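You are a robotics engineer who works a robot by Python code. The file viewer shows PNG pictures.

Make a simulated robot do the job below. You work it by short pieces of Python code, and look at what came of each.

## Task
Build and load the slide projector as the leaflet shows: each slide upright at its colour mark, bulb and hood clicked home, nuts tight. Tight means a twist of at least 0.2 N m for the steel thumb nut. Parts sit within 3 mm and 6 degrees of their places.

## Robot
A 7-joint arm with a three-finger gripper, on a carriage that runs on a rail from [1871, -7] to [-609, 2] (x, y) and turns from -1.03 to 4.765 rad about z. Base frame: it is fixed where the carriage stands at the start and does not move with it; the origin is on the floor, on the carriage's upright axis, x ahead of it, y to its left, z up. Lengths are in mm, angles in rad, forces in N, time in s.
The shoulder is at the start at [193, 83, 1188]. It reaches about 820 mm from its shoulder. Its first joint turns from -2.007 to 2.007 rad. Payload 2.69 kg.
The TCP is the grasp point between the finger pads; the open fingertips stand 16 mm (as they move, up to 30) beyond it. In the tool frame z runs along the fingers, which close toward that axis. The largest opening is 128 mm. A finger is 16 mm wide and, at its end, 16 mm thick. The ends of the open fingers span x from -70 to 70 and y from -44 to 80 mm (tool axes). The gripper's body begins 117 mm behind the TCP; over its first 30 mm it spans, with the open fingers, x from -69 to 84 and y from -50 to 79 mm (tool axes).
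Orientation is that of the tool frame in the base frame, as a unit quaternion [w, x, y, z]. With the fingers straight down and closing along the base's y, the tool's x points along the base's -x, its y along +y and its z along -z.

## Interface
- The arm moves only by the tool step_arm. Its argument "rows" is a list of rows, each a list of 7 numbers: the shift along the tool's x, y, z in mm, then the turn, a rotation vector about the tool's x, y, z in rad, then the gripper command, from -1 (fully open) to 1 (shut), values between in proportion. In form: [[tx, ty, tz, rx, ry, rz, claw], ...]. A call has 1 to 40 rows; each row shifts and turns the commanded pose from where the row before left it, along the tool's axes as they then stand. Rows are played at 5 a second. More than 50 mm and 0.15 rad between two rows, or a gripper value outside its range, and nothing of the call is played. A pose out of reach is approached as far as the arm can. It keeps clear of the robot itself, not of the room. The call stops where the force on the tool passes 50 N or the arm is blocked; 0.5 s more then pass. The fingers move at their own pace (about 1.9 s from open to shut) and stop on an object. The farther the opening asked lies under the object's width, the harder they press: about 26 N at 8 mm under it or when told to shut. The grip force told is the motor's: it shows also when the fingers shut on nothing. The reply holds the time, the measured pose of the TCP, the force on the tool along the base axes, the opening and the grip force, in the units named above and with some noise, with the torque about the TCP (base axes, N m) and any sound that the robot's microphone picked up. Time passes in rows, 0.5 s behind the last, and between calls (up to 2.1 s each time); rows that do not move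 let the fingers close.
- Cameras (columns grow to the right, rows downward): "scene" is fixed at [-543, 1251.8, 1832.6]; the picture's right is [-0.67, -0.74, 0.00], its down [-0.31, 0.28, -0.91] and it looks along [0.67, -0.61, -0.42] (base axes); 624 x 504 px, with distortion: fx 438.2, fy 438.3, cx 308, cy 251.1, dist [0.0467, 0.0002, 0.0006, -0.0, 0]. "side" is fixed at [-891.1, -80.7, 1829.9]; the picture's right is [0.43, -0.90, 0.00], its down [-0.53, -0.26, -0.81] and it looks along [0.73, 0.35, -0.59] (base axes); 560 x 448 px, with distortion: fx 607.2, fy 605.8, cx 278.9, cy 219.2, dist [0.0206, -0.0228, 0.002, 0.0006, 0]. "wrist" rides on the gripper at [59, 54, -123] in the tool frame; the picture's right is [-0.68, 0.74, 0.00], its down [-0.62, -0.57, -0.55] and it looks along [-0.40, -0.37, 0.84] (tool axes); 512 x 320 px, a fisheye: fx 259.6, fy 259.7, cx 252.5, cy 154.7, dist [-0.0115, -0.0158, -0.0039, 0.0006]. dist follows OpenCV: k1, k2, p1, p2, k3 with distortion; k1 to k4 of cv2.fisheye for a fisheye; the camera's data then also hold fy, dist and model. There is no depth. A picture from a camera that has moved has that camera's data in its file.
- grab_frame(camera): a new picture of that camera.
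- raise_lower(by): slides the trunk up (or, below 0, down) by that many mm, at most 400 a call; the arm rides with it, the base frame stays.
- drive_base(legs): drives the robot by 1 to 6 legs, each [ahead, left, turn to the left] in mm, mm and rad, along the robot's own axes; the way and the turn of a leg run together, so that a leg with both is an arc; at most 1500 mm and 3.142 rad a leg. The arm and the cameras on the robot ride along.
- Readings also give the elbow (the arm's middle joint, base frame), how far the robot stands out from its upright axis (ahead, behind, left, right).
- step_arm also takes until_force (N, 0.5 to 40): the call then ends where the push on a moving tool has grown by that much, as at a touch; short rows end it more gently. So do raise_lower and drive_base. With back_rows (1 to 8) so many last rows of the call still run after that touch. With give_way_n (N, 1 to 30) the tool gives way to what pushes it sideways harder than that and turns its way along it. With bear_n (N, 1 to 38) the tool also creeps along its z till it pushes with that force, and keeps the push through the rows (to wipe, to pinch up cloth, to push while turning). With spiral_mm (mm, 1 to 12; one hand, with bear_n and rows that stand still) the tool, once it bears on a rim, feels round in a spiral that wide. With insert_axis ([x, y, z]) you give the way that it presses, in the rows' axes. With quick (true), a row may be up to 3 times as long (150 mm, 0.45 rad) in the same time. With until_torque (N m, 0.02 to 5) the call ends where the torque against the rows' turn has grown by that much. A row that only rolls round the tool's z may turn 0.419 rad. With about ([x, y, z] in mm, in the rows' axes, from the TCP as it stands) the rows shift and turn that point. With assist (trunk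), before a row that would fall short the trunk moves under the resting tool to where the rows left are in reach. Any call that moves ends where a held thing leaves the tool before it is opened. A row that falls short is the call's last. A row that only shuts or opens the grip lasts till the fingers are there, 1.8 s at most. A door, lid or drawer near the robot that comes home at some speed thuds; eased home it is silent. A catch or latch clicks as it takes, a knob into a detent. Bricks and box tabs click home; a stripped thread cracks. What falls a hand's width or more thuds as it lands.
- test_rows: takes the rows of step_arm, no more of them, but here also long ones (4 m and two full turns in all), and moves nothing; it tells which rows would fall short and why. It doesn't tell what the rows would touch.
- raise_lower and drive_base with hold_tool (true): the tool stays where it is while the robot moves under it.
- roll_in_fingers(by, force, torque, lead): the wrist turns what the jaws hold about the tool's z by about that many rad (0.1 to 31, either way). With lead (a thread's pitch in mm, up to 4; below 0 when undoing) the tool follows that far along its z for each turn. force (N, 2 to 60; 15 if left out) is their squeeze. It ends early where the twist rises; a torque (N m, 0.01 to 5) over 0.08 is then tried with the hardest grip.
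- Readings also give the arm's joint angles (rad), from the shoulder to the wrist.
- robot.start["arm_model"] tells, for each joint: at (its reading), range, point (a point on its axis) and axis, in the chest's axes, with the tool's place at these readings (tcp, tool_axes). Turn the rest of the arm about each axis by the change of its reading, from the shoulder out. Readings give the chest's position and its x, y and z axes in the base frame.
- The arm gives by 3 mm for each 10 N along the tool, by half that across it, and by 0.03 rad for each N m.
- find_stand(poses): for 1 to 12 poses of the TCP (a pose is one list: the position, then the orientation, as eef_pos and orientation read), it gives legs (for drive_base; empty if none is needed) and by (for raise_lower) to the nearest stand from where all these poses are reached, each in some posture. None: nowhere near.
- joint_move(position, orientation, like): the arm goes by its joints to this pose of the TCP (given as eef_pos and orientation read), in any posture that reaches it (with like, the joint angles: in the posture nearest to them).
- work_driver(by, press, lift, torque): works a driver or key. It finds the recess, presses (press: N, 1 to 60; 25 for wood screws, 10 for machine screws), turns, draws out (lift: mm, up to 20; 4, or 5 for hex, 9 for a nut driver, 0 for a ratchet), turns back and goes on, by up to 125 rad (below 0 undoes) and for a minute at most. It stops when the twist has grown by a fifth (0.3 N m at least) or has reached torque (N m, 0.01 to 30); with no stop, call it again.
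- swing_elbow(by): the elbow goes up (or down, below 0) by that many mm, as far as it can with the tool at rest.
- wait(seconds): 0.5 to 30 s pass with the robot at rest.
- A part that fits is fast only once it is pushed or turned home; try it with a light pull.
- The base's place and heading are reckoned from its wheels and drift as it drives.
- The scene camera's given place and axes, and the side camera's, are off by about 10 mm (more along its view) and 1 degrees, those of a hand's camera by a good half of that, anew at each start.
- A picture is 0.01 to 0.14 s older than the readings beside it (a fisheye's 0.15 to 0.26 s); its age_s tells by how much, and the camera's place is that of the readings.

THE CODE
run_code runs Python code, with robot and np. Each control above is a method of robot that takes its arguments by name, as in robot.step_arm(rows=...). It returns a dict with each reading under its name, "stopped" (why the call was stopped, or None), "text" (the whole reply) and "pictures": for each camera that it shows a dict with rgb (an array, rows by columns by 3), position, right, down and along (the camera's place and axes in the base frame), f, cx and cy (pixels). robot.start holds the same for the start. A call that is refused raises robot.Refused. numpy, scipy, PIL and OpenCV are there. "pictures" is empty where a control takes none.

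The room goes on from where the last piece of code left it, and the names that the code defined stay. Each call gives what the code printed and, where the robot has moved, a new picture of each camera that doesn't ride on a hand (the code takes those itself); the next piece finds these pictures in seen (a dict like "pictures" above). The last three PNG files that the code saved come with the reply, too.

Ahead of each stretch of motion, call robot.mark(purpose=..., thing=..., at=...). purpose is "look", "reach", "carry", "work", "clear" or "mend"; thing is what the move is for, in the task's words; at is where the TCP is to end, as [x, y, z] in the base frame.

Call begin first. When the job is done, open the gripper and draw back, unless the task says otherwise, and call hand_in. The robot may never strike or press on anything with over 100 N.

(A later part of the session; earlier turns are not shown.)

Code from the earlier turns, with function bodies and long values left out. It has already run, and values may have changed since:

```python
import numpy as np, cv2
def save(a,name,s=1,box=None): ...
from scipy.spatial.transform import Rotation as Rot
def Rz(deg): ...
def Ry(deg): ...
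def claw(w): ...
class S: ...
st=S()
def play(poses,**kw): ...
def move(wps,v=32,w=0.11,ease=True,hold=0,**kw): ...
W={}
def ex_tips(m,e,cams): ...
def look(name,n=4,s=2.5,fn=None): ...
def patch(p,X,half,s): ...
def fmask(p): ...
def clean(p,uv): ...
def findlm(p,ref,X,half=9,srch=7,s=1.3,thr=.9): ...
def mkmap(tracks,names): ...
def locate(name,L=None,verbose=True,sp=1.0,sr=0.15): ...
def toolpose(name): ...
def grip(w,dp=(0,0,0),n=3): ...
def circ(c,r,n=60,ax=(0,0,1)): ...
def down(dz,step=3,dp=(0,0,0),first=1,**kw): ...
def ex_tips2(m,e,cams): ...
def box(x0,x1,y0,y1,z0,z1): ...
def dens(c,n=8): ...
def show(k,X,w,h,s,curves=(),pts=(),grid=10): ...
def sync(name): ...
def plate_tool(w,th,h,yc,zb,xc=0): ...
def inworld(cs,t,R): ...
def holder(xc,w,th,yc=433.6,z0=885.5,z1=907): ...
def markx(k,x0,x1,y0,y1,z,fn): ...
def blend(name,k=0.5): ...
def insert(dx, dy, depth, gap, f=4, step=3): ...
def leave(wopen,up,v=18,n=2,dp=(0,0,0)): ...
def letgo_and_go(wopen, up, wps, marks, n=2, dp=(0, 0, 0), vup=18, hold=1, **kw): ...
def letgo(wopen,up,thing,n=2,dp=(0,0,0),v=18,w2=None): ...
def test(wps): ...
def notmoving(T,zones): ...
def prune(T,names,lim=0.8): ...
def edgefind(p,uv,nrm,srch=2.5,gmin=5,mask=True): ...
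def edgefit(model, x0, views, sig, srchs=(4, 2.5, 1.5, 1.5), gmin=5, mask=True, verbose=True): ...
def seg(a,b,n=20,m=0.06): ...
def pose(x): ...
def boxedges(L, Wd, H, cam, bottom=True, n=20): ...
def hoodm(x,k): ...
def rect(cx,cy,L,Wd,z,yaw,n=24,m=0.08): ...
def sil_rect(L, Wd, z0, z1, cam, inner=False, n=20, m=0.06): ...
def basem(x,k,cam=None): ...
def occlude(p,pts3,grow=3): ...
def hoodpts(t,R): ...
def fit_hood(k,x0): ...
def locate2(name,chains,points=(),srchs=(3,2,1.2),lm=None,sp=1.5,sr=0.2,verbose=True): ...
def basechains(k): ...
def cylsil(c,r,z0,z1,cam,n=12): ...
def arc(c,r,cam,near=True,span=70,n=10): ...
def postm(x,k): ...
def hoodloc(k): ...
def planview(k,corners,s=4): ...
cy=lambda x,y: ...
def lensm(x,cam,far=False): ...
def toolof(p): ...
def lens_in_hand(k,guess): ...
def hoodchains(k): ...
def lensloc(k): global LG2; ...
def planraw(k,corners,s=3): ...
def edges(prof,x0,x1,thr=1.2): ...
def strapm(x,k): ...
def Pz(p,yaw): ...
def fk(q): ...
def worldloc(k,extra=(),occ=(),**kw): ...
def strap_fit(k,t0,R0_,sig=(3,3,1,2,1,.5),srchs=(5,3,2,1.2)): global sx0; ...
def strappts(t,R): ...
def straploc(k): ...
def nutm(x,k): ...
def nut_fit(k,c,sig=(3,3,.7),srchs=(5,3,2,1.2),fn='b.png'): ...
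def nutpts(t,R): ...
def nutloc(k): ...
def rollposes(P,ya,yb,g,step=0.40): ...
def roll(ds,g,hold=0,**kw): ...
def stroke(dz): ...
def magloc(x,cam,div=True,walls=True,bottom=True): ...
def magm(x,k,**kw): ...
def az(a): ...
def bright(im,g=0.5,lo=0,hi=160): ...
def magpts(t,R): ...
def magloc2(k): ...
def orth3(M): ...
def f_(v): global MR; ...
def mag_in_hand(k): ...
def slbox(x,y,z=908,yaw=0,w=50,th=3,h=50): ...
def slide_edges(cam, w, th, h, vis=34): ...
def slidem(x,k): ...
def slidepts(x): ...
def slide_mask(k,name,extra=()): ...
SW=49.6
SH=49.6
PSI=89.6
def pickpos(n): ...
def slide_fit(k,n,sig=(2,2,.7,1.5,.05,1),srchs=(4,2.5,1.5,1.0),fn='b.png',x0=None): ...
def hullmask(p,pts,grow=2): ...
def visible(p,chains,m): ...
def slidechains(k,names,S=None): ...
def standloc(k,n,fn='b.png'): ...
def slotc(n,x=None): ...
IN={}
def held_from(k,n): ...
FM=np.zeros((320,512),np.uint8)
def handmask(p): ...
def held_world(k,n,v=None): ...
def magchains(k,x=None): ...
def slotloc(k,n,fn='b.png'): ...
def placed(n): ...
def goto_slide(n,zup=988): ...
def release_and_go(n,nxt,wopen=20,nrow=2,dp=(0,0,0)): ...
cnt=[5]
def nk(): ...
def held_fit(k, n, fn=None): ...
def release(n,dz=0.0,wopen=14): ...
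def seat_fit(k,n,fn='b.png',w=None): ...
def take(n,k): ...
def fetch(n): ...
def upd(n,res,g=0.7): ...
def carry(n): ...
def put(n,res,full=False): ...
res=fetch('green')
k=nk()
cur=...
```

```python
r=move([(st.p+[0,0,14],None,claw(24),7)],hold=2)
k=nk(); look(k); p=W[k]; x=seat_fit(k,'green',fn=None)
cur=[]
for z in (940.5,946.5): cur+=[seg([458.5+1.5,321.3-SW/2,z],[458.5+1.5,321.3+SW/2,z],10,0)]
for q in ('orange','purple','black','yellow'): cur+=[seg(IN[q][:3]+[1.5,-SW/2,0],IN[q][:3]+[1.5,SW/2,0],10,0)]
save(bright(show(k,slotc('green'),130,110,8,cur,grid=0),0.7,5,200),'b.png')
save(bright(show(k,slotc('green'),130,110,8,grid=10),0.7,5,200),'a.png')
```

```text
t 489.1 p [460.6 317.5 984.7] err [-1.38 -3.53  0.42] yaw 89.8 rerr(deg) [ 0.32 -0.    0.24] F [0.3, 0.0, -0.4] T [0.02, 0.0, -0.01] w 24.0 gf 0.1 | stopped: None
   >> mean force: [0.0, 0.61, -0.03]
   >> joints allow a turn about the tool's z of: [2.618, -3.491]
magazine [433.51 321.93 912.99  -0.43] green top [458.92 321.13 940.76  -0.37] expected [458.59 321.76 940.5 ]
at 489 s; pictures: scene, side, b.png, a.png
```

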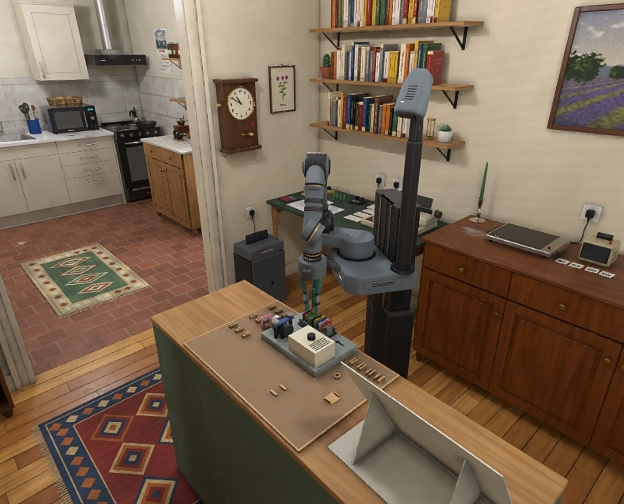

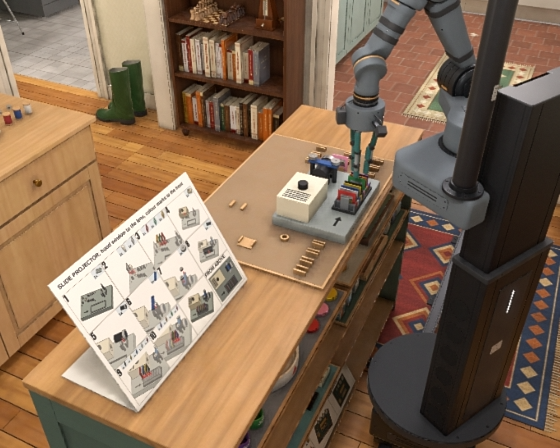

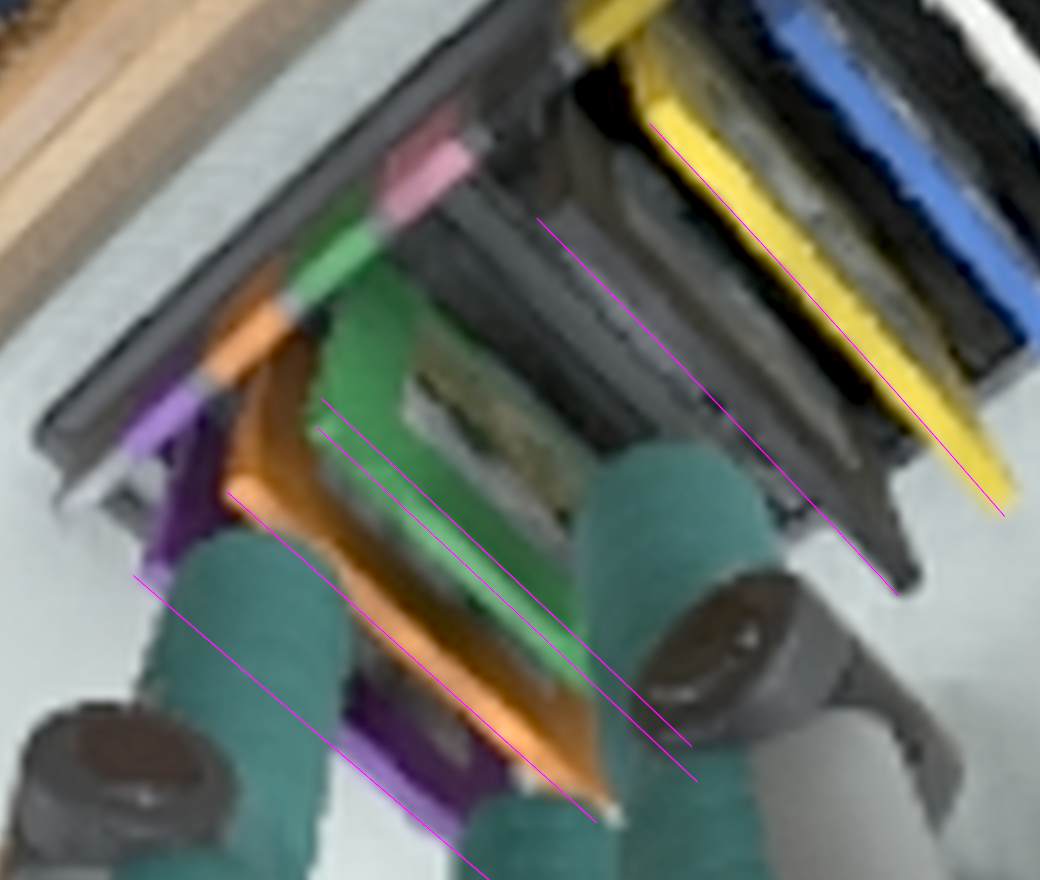

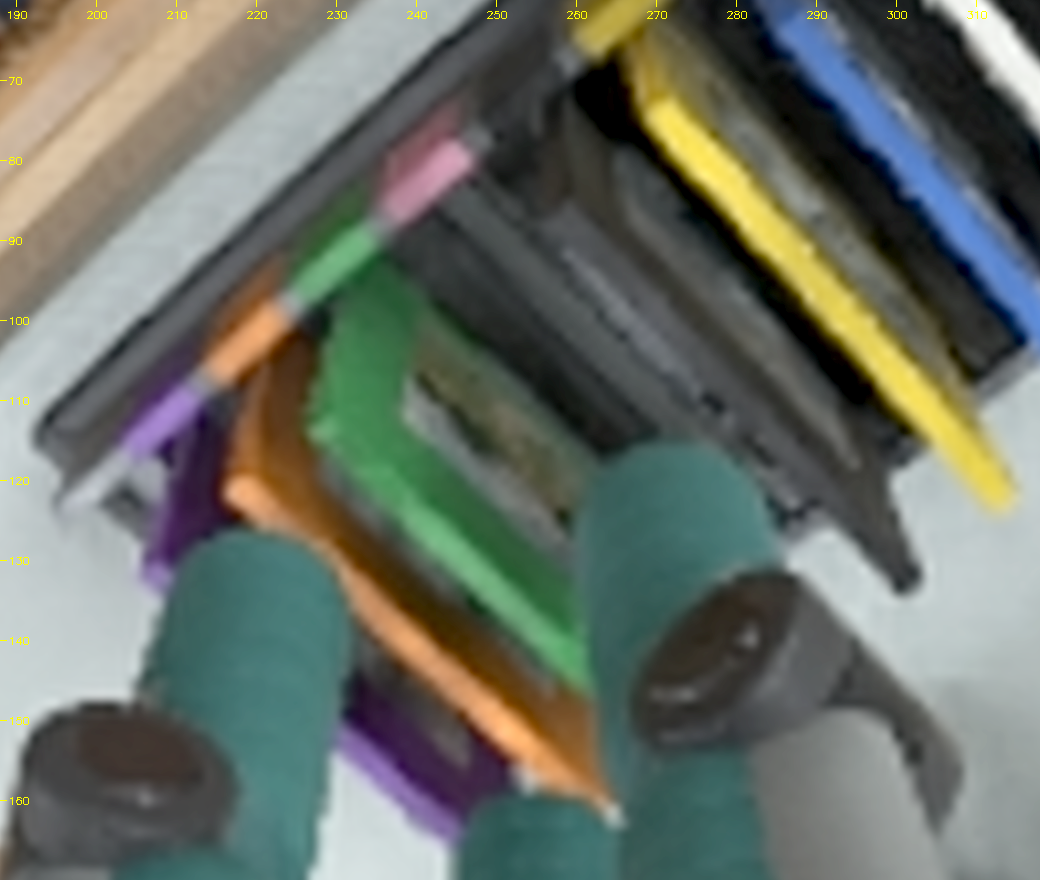

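```python
t,R=toolpose(k); print(t,t-st.p)
st.p=st.p+0.6*(t-st.p)
T1=np.array([454.2,321.5,981.0])
robot.mark(purpose='mend',thing='green slide',at=[454.2,321.5,970.5])
r=move([(T1+[0,0,2],None,claw(6),6),(T1,None,claw(4),4)],hold=2)
k=nk(); look(k); x=seat_fit(k,'orange',fn=None); t,R=toolpose(k); print('TCP',t,'two tips at x',t[0]+5,'z',t[2]-30.2)
save(bright(show(k,slotc('green'),130,110,8,cur,grid=0),0.7,5,200),'b.png')
```

```text
[461.68 319.43 984.42] [-0.3  -1.6   0.15]
t 491.0 p [453.1 321.  983.3] err [-1.1 -0.5  2.3] yaw 89.8 rerr(deg) [ 0.32 -0.    0.24] F [0.7, -0.6, -0.4] T [0.02, -0.01, 0.0] w 4.2 gf 0.0 | stopped: None
   >> mean force: [-0.08, 0.11, -0.08]
   >> joints allow a turn about the tool's z of: [2.618, -3.665]
magazine [433.48 322.06 913.01  -0.43] orange top [471.2  321.46 941.16  -0.38] expected [471.04 321.8  940.5 ]
TCP [453.94 321.39 981.68] two tips at x 458.93819004347887 z 951.4844541947245
at 491 s; pictures: scene, side, b.png
```

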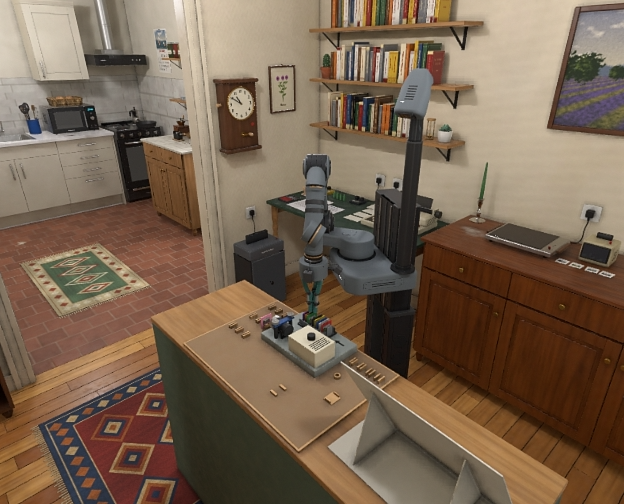

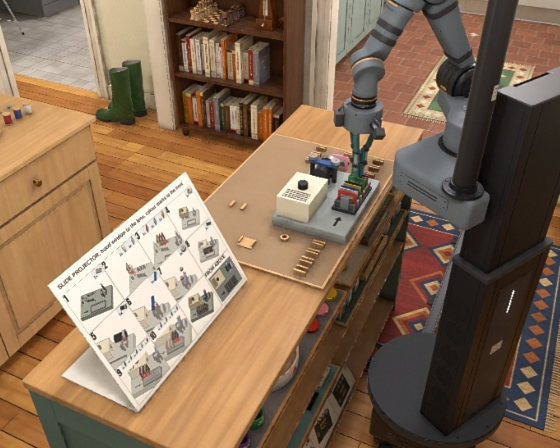

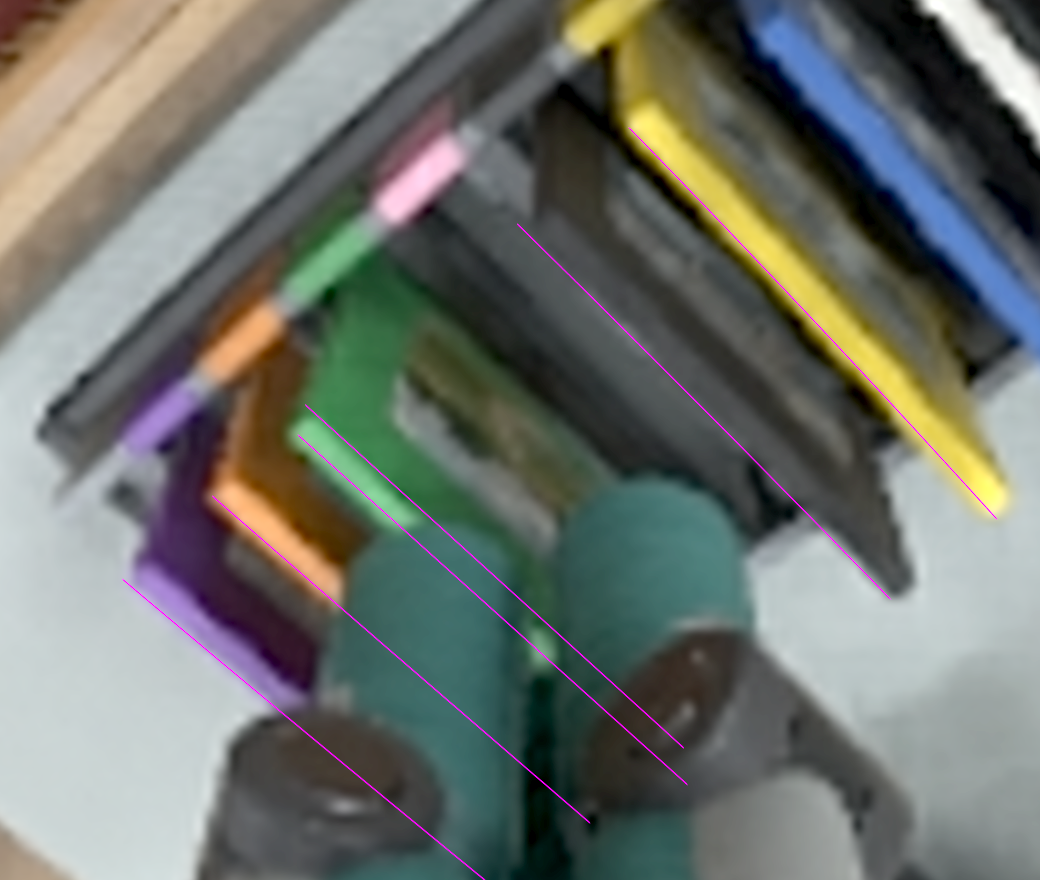

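```python
P0=st.p.copy()
r=play([(P0+[0,0,-d],st.R,st.g) for d in (2.5,4.5,6,7.5,9,10.3,11.6)],until_force=4)
k=nk(); look(k); x=seat_fit(k,'orange',fn=None); t,R=toolpose(k); print('TCP',t,'tips z',t[2]-30.2)
save(bright(show(k,slotc('green'),130,110,8,cur,grid=0),0.7,5,200),'b.png')
```

```text
t 492.7 p [453.5 320.9 970.4] err [-0.7 -0.6  1. ] yaw 89.8 rerr(deg) [ 0.32 -0.    0.24] F [-0.9, -0.2, -0.5] T [0.0, 0.01, 0.01] w 4.2 gf 0.0 | stopped: None
   >> joints allow a turn about the tool's z of: [2.618, -3.665]
magazine [433.48 322.12 913.    -0.42] orange top [471.22 321.47 941.23  -0.37] expected [471.04 321.86 940.5 ]
TCP [453.78 321.41 971.56] tips z 941.3623060504293
at 493 s; pictures: scene, side, b.png
```

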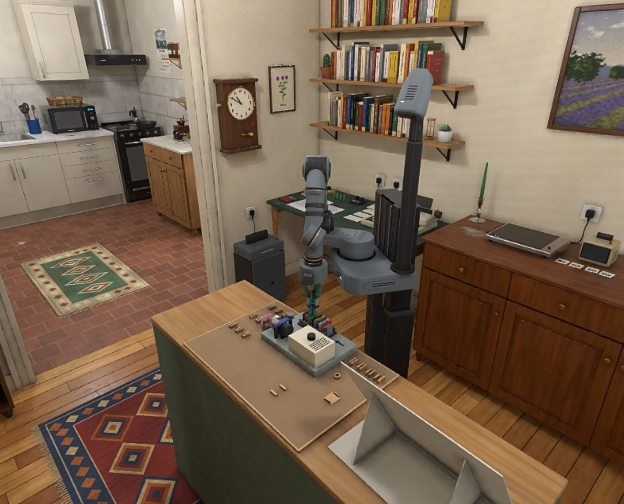

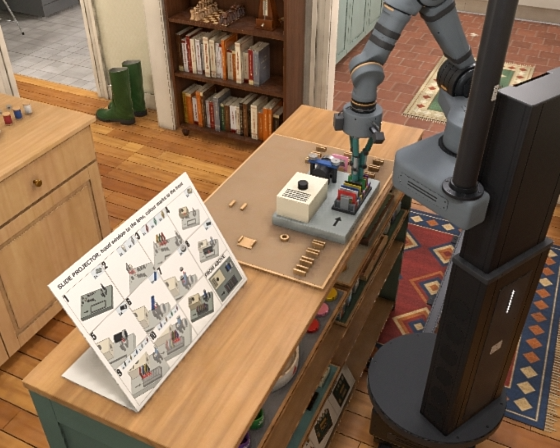

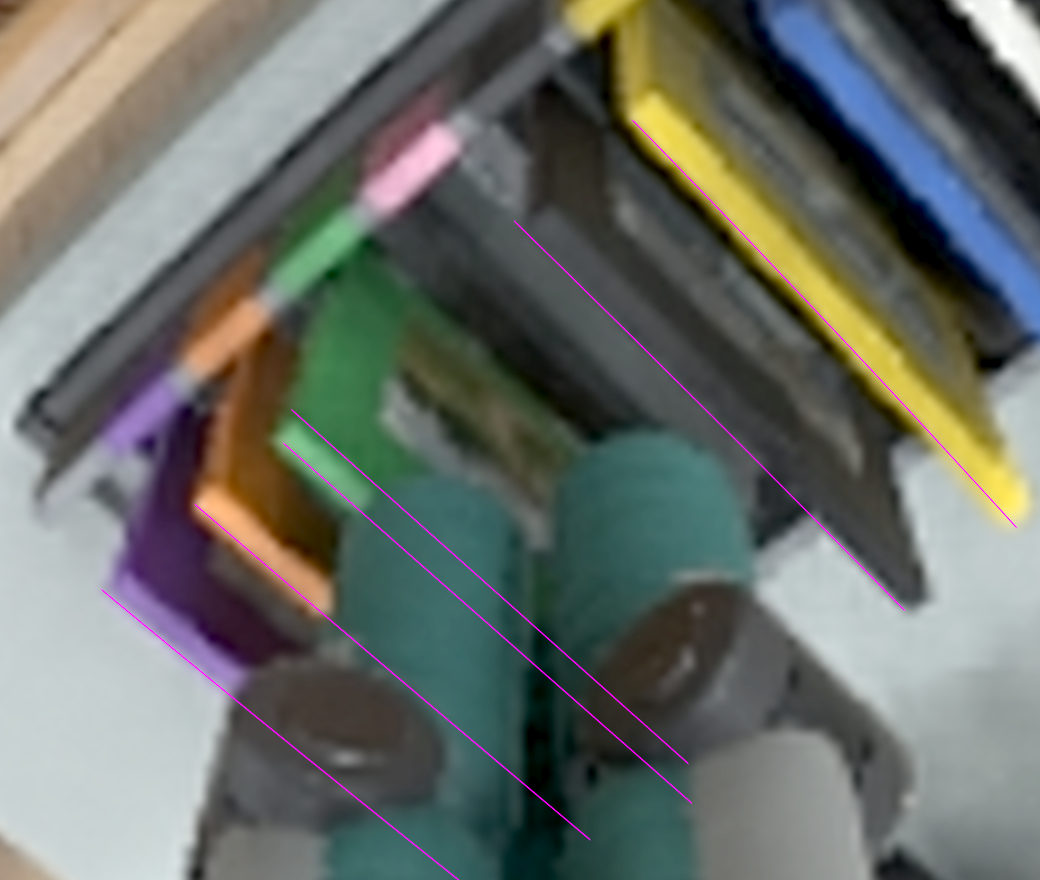

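```python
ks=['k%d'%i for i in range(cnt[0]-4,cnt[0]+1)]; print(ks)
def leanm(x,k):
    # x: bottom centre xyz, yaw, lean about y
    R=Rot.from_rotvec([0,x[4],0],degrees=True).as_matrix()@Rz(x[3]); t=np.array(x[:3])+R[:,2]*SH; h=1.5
    return inworld([seg([h,-SW/2,0],[h,-SW/2,-22],12,.08),seg([h,-SW/2,0],[h,SW/2,0],24,.04),seg([-h,-SW/2,0],[-h,SW/2,0],24,.04)],t,R)
for k_ in ks: W[k_].pop('fm',None); p=W[k_]; p['fm']=fmask(p)|cv2.dilate(FM,np.ones((5,9)))
xg=edgefit(leanm,[458.3,321.3,890.9,-0.8,3.3],ks,[.5,.6,.2,1,2],srchs=(2,1.5,1.0))
print('top x',xg[0]+SH*np.sin(np.radians(xg[4])),'slot',slotc('green'))
save(np.hstack([bright(show(k_,slotc('green')+[0,0,20],70,80,9,leanm(xg,k_),grid=0),0.7,5,200) for k_ in (ks[2],ks[4])]),'b.png')
```

```text
['k40', 'k41', 'k42', 'k43', 'k44']
fit [458.38 322.22 890.93  -1.03   4.46] n 65 med 0.11 
  sd [0.46 0.14 0.2  0.75 0.59]
top x 462.23800140752036 slot [458.57 321.95 913.  ]
at 493 s; pictures: b.png
```

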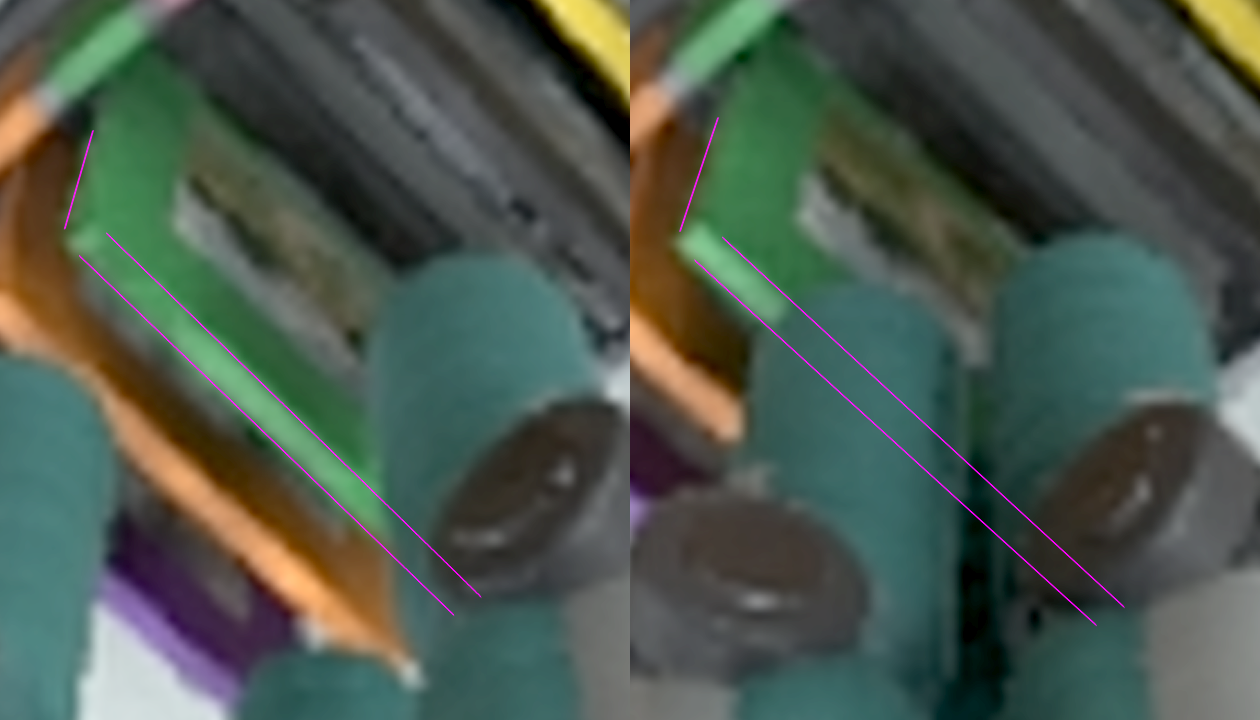

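```python
robot.mark(purpose='mend',thing='green slide',at=[453.5,321.5,970.5])
P0=st.p.copy()
r=play([(P0+[1.6,0,0.3],st.R,st.g),(P0+[3.0,0,0.1],st.R,st.g),(P0+[3.0,0,-0.5],st.R,st.g),(P0+[3.0,0,-1.1],st.R,st.g),(P0+[3.0,0,-1.7],st.R,st.g),(P0+[3.0,0,-2.3],st.R,st.g)],until_force=2)
k=nk(); look(k); x=seat_fit(k,'orange',fn=None); t,R=toolpose(k); print('TCP',t,'tips x',t[0]+5,'z',t[2]-30.2)
p=W[k]; p.pop('fm',None); p['fm']=fmask(p)|cv2.dilate(FM,np.ones((5,9)))
xg2=edgefit(leanm,xg,[k],[.2,.3,.1,.3,2],srchs=(2,1.5,1.0))
save(bright(show(k,slotc('green')+[0,0,20],100,90,9,leanm(xg2,k),grid=0),0.7,5,200),'b.png')
```

```text
t 494.7 p [455.7 321.2 968.6] err [-1.5 -0.3  1.5] yaw 89.8 rerr(deg) [ 0.32 -0.    0.24] F [-0.5, -0.6, 0.8] T [-0.01, 0.02, 0.01] w 4.2 gf 0.1 | stopped: stopped in row 6: the force on the tool changed by as much as was asked; the commanded pose now lies on the row's line, as far along as the tool got
   >> joints allow a turn about the tool's z of: [2.618, -3.665]
   >> stopped in row 6: the force on the tool changed by as much as was asked; the commanded pose now lies on the row's line, as far along as the tool got
magazine [433.48 321.95 912.98  -0.45] orange top [471.15 321.39 940.51  -0.39] expected [471.04 321.68 940.5 ]
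TCP [457.27 320.9  967.84] tips x 462.27146446378936 z 937.6354498780279
fit [458.37 322.23 890.93  -1.03   4.35] n 9 med 0.06 
  sd [0.2  0.21 0.1  0.3  0.56]
at 495 s; pictures: scene, side, b.png
```

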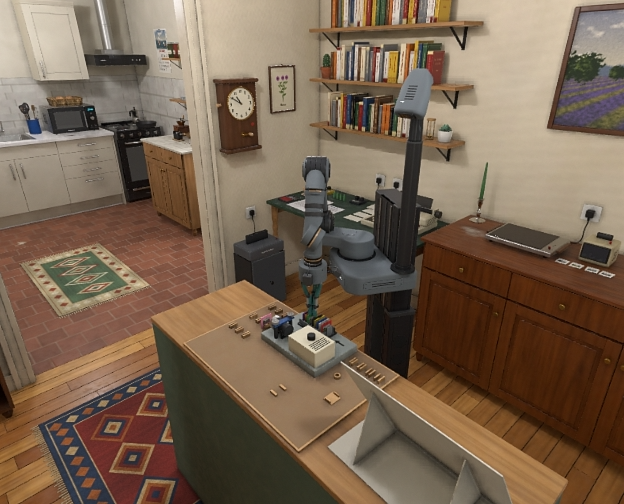

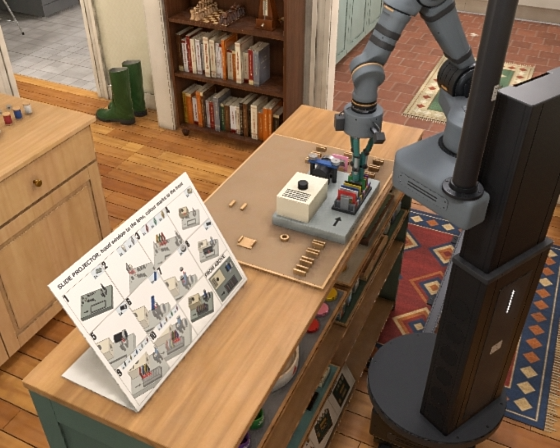

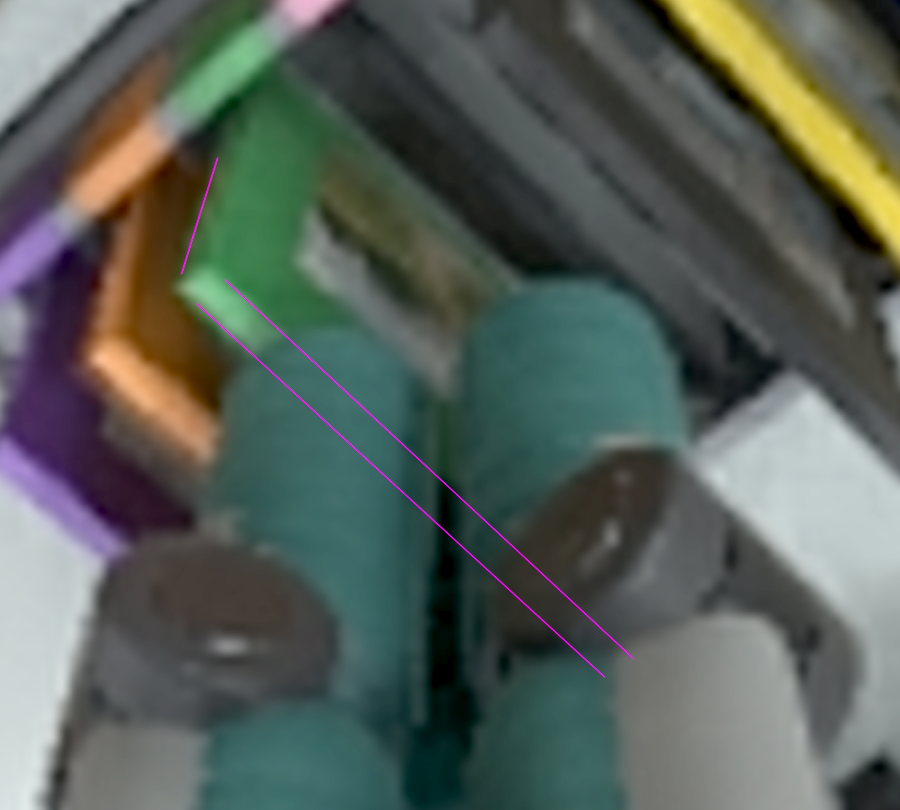

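```python
st.p=toolpose(k)[0].copy(); st.R=Ry(PSI); P0=st.p.copy()
r=play([(P0+np.array(d),st.R,st.g) for d in ([0,0,-0.4],[-1.1,0,-0.45],[-2.2,0,-0.45],[-3.2,0,-0.45],[-3.2,0,-0.45])])
k=nk(); look(k); x=seat_fit(k,'orange',fn=None); t,R=toolpose(k); print('TCP',t,'tips x',t[0]+5)
p=W[k]; p.pop('fm',None); p['fm']=fmask(p)|cv2.dilate(FM,np.ones((5,9)))
x0=xg.copy(); x0[4]=0.8; xg2=edgefit(leanm,x0,[k],[.2,.3,.1,.3,3],srchs=(3,2,1.5,1.0))
save(bright(show(k,slotc('green')+[0,0,20],100,90,9,leanm(xg2,k),grid=0),0.7,5,200),'b.png')
```

```text
t 496.0 p [452.4 320.3 968.4] err [-1.67 -0.6   1.01] yaw 89.8 rerr(deg) [ 0.24 -0.08  0.24] F [-0.4, -0.7, 1.1] T [-0.02, 0.0, -0.02] w 4.2 gf 0.1 | stopped: None
   >> joints allow a turn about the tool's z of: [2.618, -3.665]
magazine [433.59 322.01 913.    -0.45] orange top [471.28 321.61 942.24  -0.38] expected [471.14 321.74 940.5 ]
TCP [453.96 321.22 967.95] tips x 458.9578178110403
fit [458.37 322.36 890.93  -1.04   0.54] n 10 med 0.14 
  sd [0.2  0.2  0.1  0.3  0.47]
at 497 s; pictures: scene, side, b.png
```

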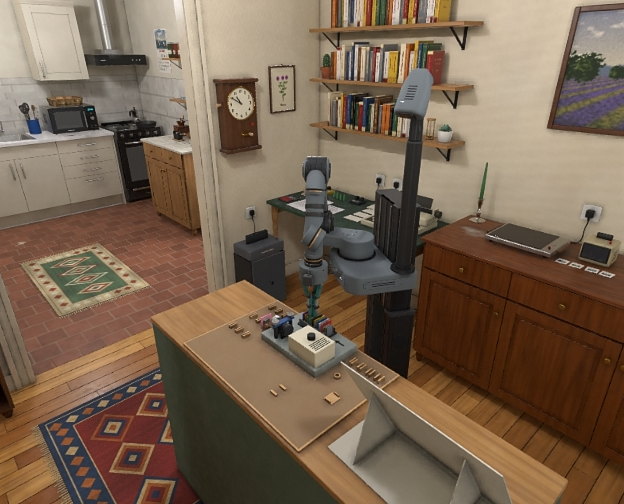

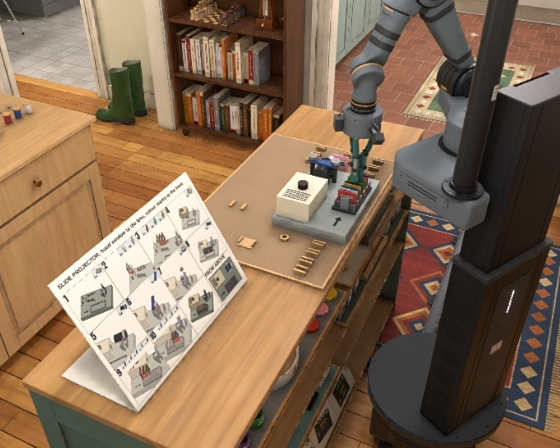

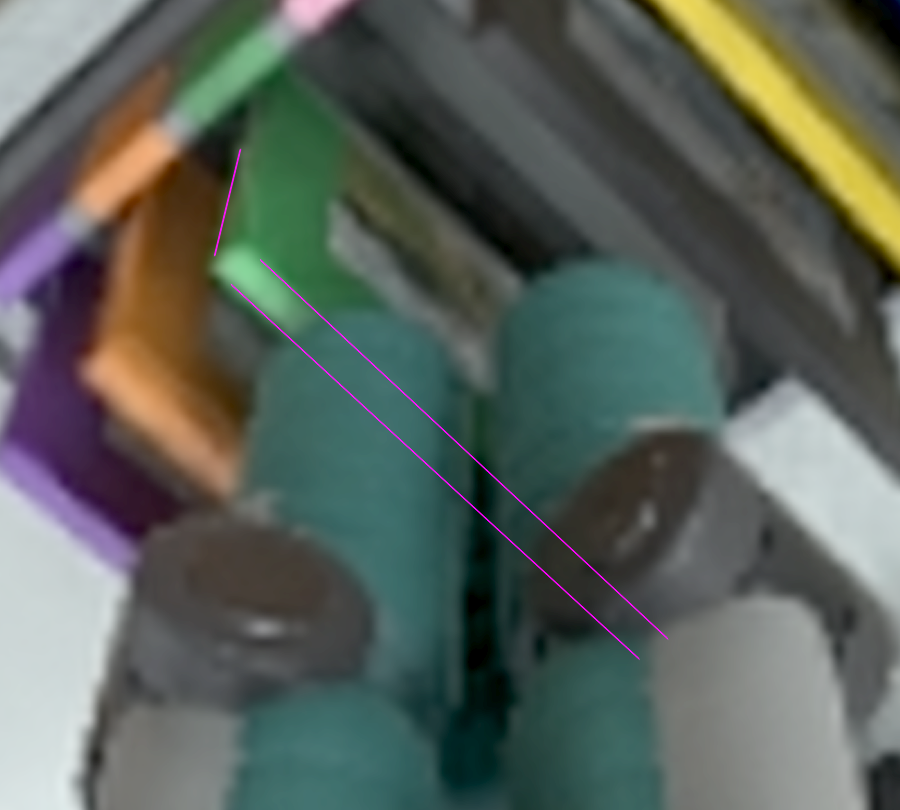

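```python
st.p=st.p+[0,0,0.2]
res=fetch('pink')
```

```text
t 499.5 p [611.2 423.4 945.5] err [-1.01  0.52  1.  ] yaw 89.8 rerr(deg) [ 0.24 -0.08  0.24] F [-0.2, -0.6, -0.3] T [0.03, -0.01, -0.02] w 25.8 gf 0.1 | stopped: None
   >> mean force: [-0.52, 0.02, -0.25]
   >> joints allow a turn about the tool's z of: [2.967, -2.967]
locate2 k47 24 25 med 0.15 d [-0.07  0.27 -0.18  0.06  0.05 -0.  ] sd [0.24 0.22 0.58 0.08 0.06 0.08] 
   TCP [612.38 423.79 943.27] -cmd [ 0.18  0.91 -1.23] rot-cmd [ 0.13 -0.12  0.26]
slide pink top in tool [ 0.97  3.42 36.56] to go [ -0.18  -0.91 -18.77]
t 501.8 p [611.4 422.8 927.3] err [-0.72  0.37  1.59] yaw 89.9 rerr(deg) [ 0.08 -0.08  0.32] F [-1.1, -0.5, 0.4] T [0.0, 0.08, -0.01] w 9.3 gf 26.5 | stopped: None
   >> mean force: [-1.07, -0.21, -0.11]
   >> joints allow a turn about the tool's z of: [2.967, -2.967]
locate2 k48 6 20 med 0.51 d [-0.91 -1.68 -0.01 -0.06  0.04  0.13] sd [0.38 0.32 0.66 0.09 0.07 0.09] 
   TCP [612.21 423.19 925.05] -cmd [ 0.09  0.76 -0.67] rot-cmd [ 0.15 -0.09  0.25]
held [ 0.34  3.17 18.34]
t 505.3 p [449.  321.8 986. ] err [-0.37 -0.44  0.56] yaw 89.9 rerr(deg) [ 0.08 -0.08  0.32] F [-0.5, 1.2, 0.3] T [0.01, -0.01, -0.01] w 9.3 gf 25.8 | stopped: None
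   >> mean force: [-0.15, -0.25, 0.07]
   >> joints allow a turn about the tool's z of: [2.618, -3.665]
locate2 k49 154 91 med 0.15 d [-0.72  0.21  0.32  0.12  0.02  0.12] sd [0.12 0.14 0.15 0.03 0.02 0.03] 
   TCP [450.26 322.78 985.81] -cmd [0.89 0.54 0.37] rot-cmd [ 0.17 -0.11  0.27]
fit [433.48 322.1  913.01  -0.45   0.     0.   134.03  57.27  25.82   2.91  12.47   4.18   1.06   0.14] n 7 med 0.11 
  sd [0.4  0.34 0.25 0.27 0.01 0.01 0.01 0.01 0.01 0.01 0.01 0.01 0.01 0.01]
slide bottom [447.21 322.64 917.86] to slot top [-1.12 -0.64 -4.86] yaw err -0.31 lean [ 0.17 -0.11]
in hand [ 0.    3.14 18.08 -0.13  0.18] prior [ 0.34  3.17 18.34]
at 505 s; pictures: scene, side, a.png, b.png
```

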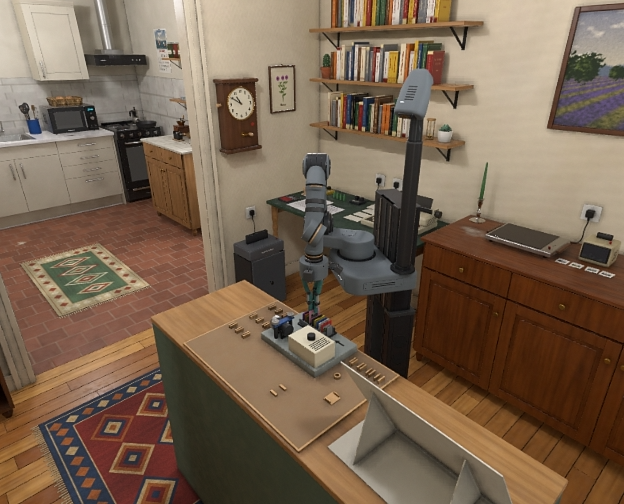

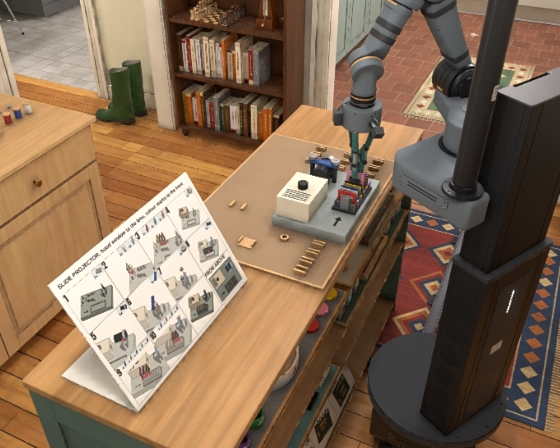

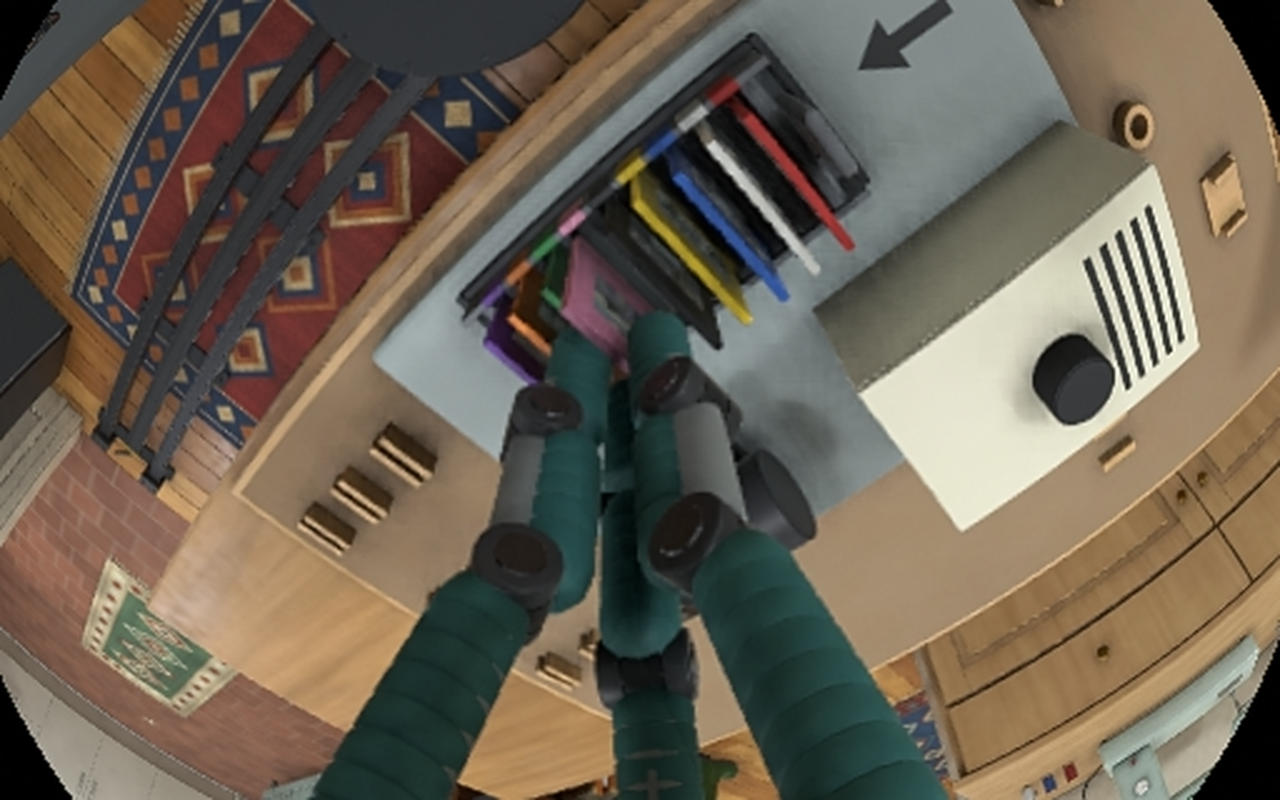

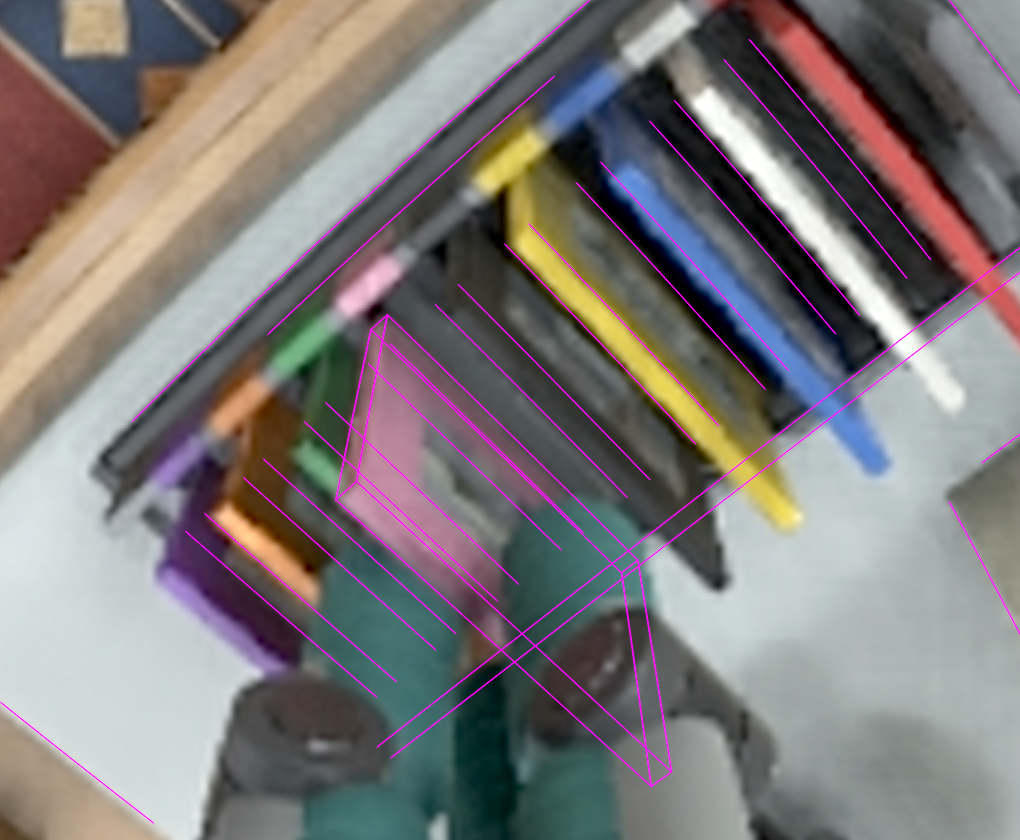

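```python
k,d,xm,hx=upd('pink',res); t,R=toolpose(k); gap=-d[2]; rel=t-st.p
depth=t[2]-(940.5+30.2-0.3); sh=d[:2]+0.6*rel[:2]; print(sh)
P0=st.p+[sh[0],sh[1],0]; ds=[0.15*gap,0.55*gap,gap+0.5]; ds+=list(np.linspace(ds[-1],depth,5)[1:])
r=play([(P0+[0,0,-e],Ry(PSI),st.g) for e in ds],until_force=3)
k2=nk(); look(k2,fn='a.png'); d2,xm=slotloc(k2,'pink'); t,R=toolpose(k2); print('tips',t[2]-30.2,'in slot by',d2[2])
if r['stopped']: st.p=t.copy(); st.R=Ry(PSI)
if d2[2]>6 and abs(d2[0])<0.9:
    r=release('pink',0,14); k=nk(); look(k); x=seat_fit(k,'pink',fn='c.png')
```

```text
to slot [-1.12 -0.95 -4.86]
[-0.59 -0.63]
t 507.1 p [447.4 321.3 970.4] err [-1.38 -0.31  0.37] yaw 89.9 rerr(deg) [ 0.08 -0.08  0.32] F [0.0, -0.8, 0.2] T [-0.02, -0.01, 0.02] w 9.3 gf 25.9 | stopped: None
   >> joints allow a turn about the tool's z of: [2.618, -3.665]
locate2 k50 144 83 med 0.15 d [-0.17 -0.88  1.45  0.02  0.01  0.1 ] sd [0.11 0.13 0.14 0.03 0.02 0.03] 
   TCP [448.52 322.77 970.43] -cmd [-0.26  1.16  0.4 ] rot-cmd [ 0.1  -0.18  0.27]
fit [433.71 322.12 913.01  -0.43   0.     0.   134.03  57.27  25.82   2.91  12.47   4.18   1.06   0.14] n 9 med 0.14 
  sd [0.33 0.31 0.25 0.26 0.01 0.01 0.01 0.01 0.01 0.01 0.01 0.01 0.01 0.01]
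slide bottom [445.55 322.87 902.48] to slot top [ 0.77 -0.85 10.53] yaw err -0.29 lean [ 0.1  -0.18]
tips 940.2288443474204 in slot by 10.530141886051979
t 507.9 p [447.4 321.4 970.6] err [-1.38 -0.21  0.57] yaw 89.9 rerr(deg) [-0.   -0.16  0.32] F [-0.5, 0.2, 0.1] T [0.0, 0.01, 0.0] w 13.7 gf 0.0 | stopped: None
   >> mean force: [-0.04, -0.12, 0.37]
   >> joints allow a turn about the tool's z of: [2.618, -3.665]
magazine [433.9  322.09 913.01  -0.42] pink top [446.57 321.67 939.27  -0.36] expected [446.52 322.   940.5 ]
at 508 s; pictures: scene, side, a.png, b.png, c.png
```

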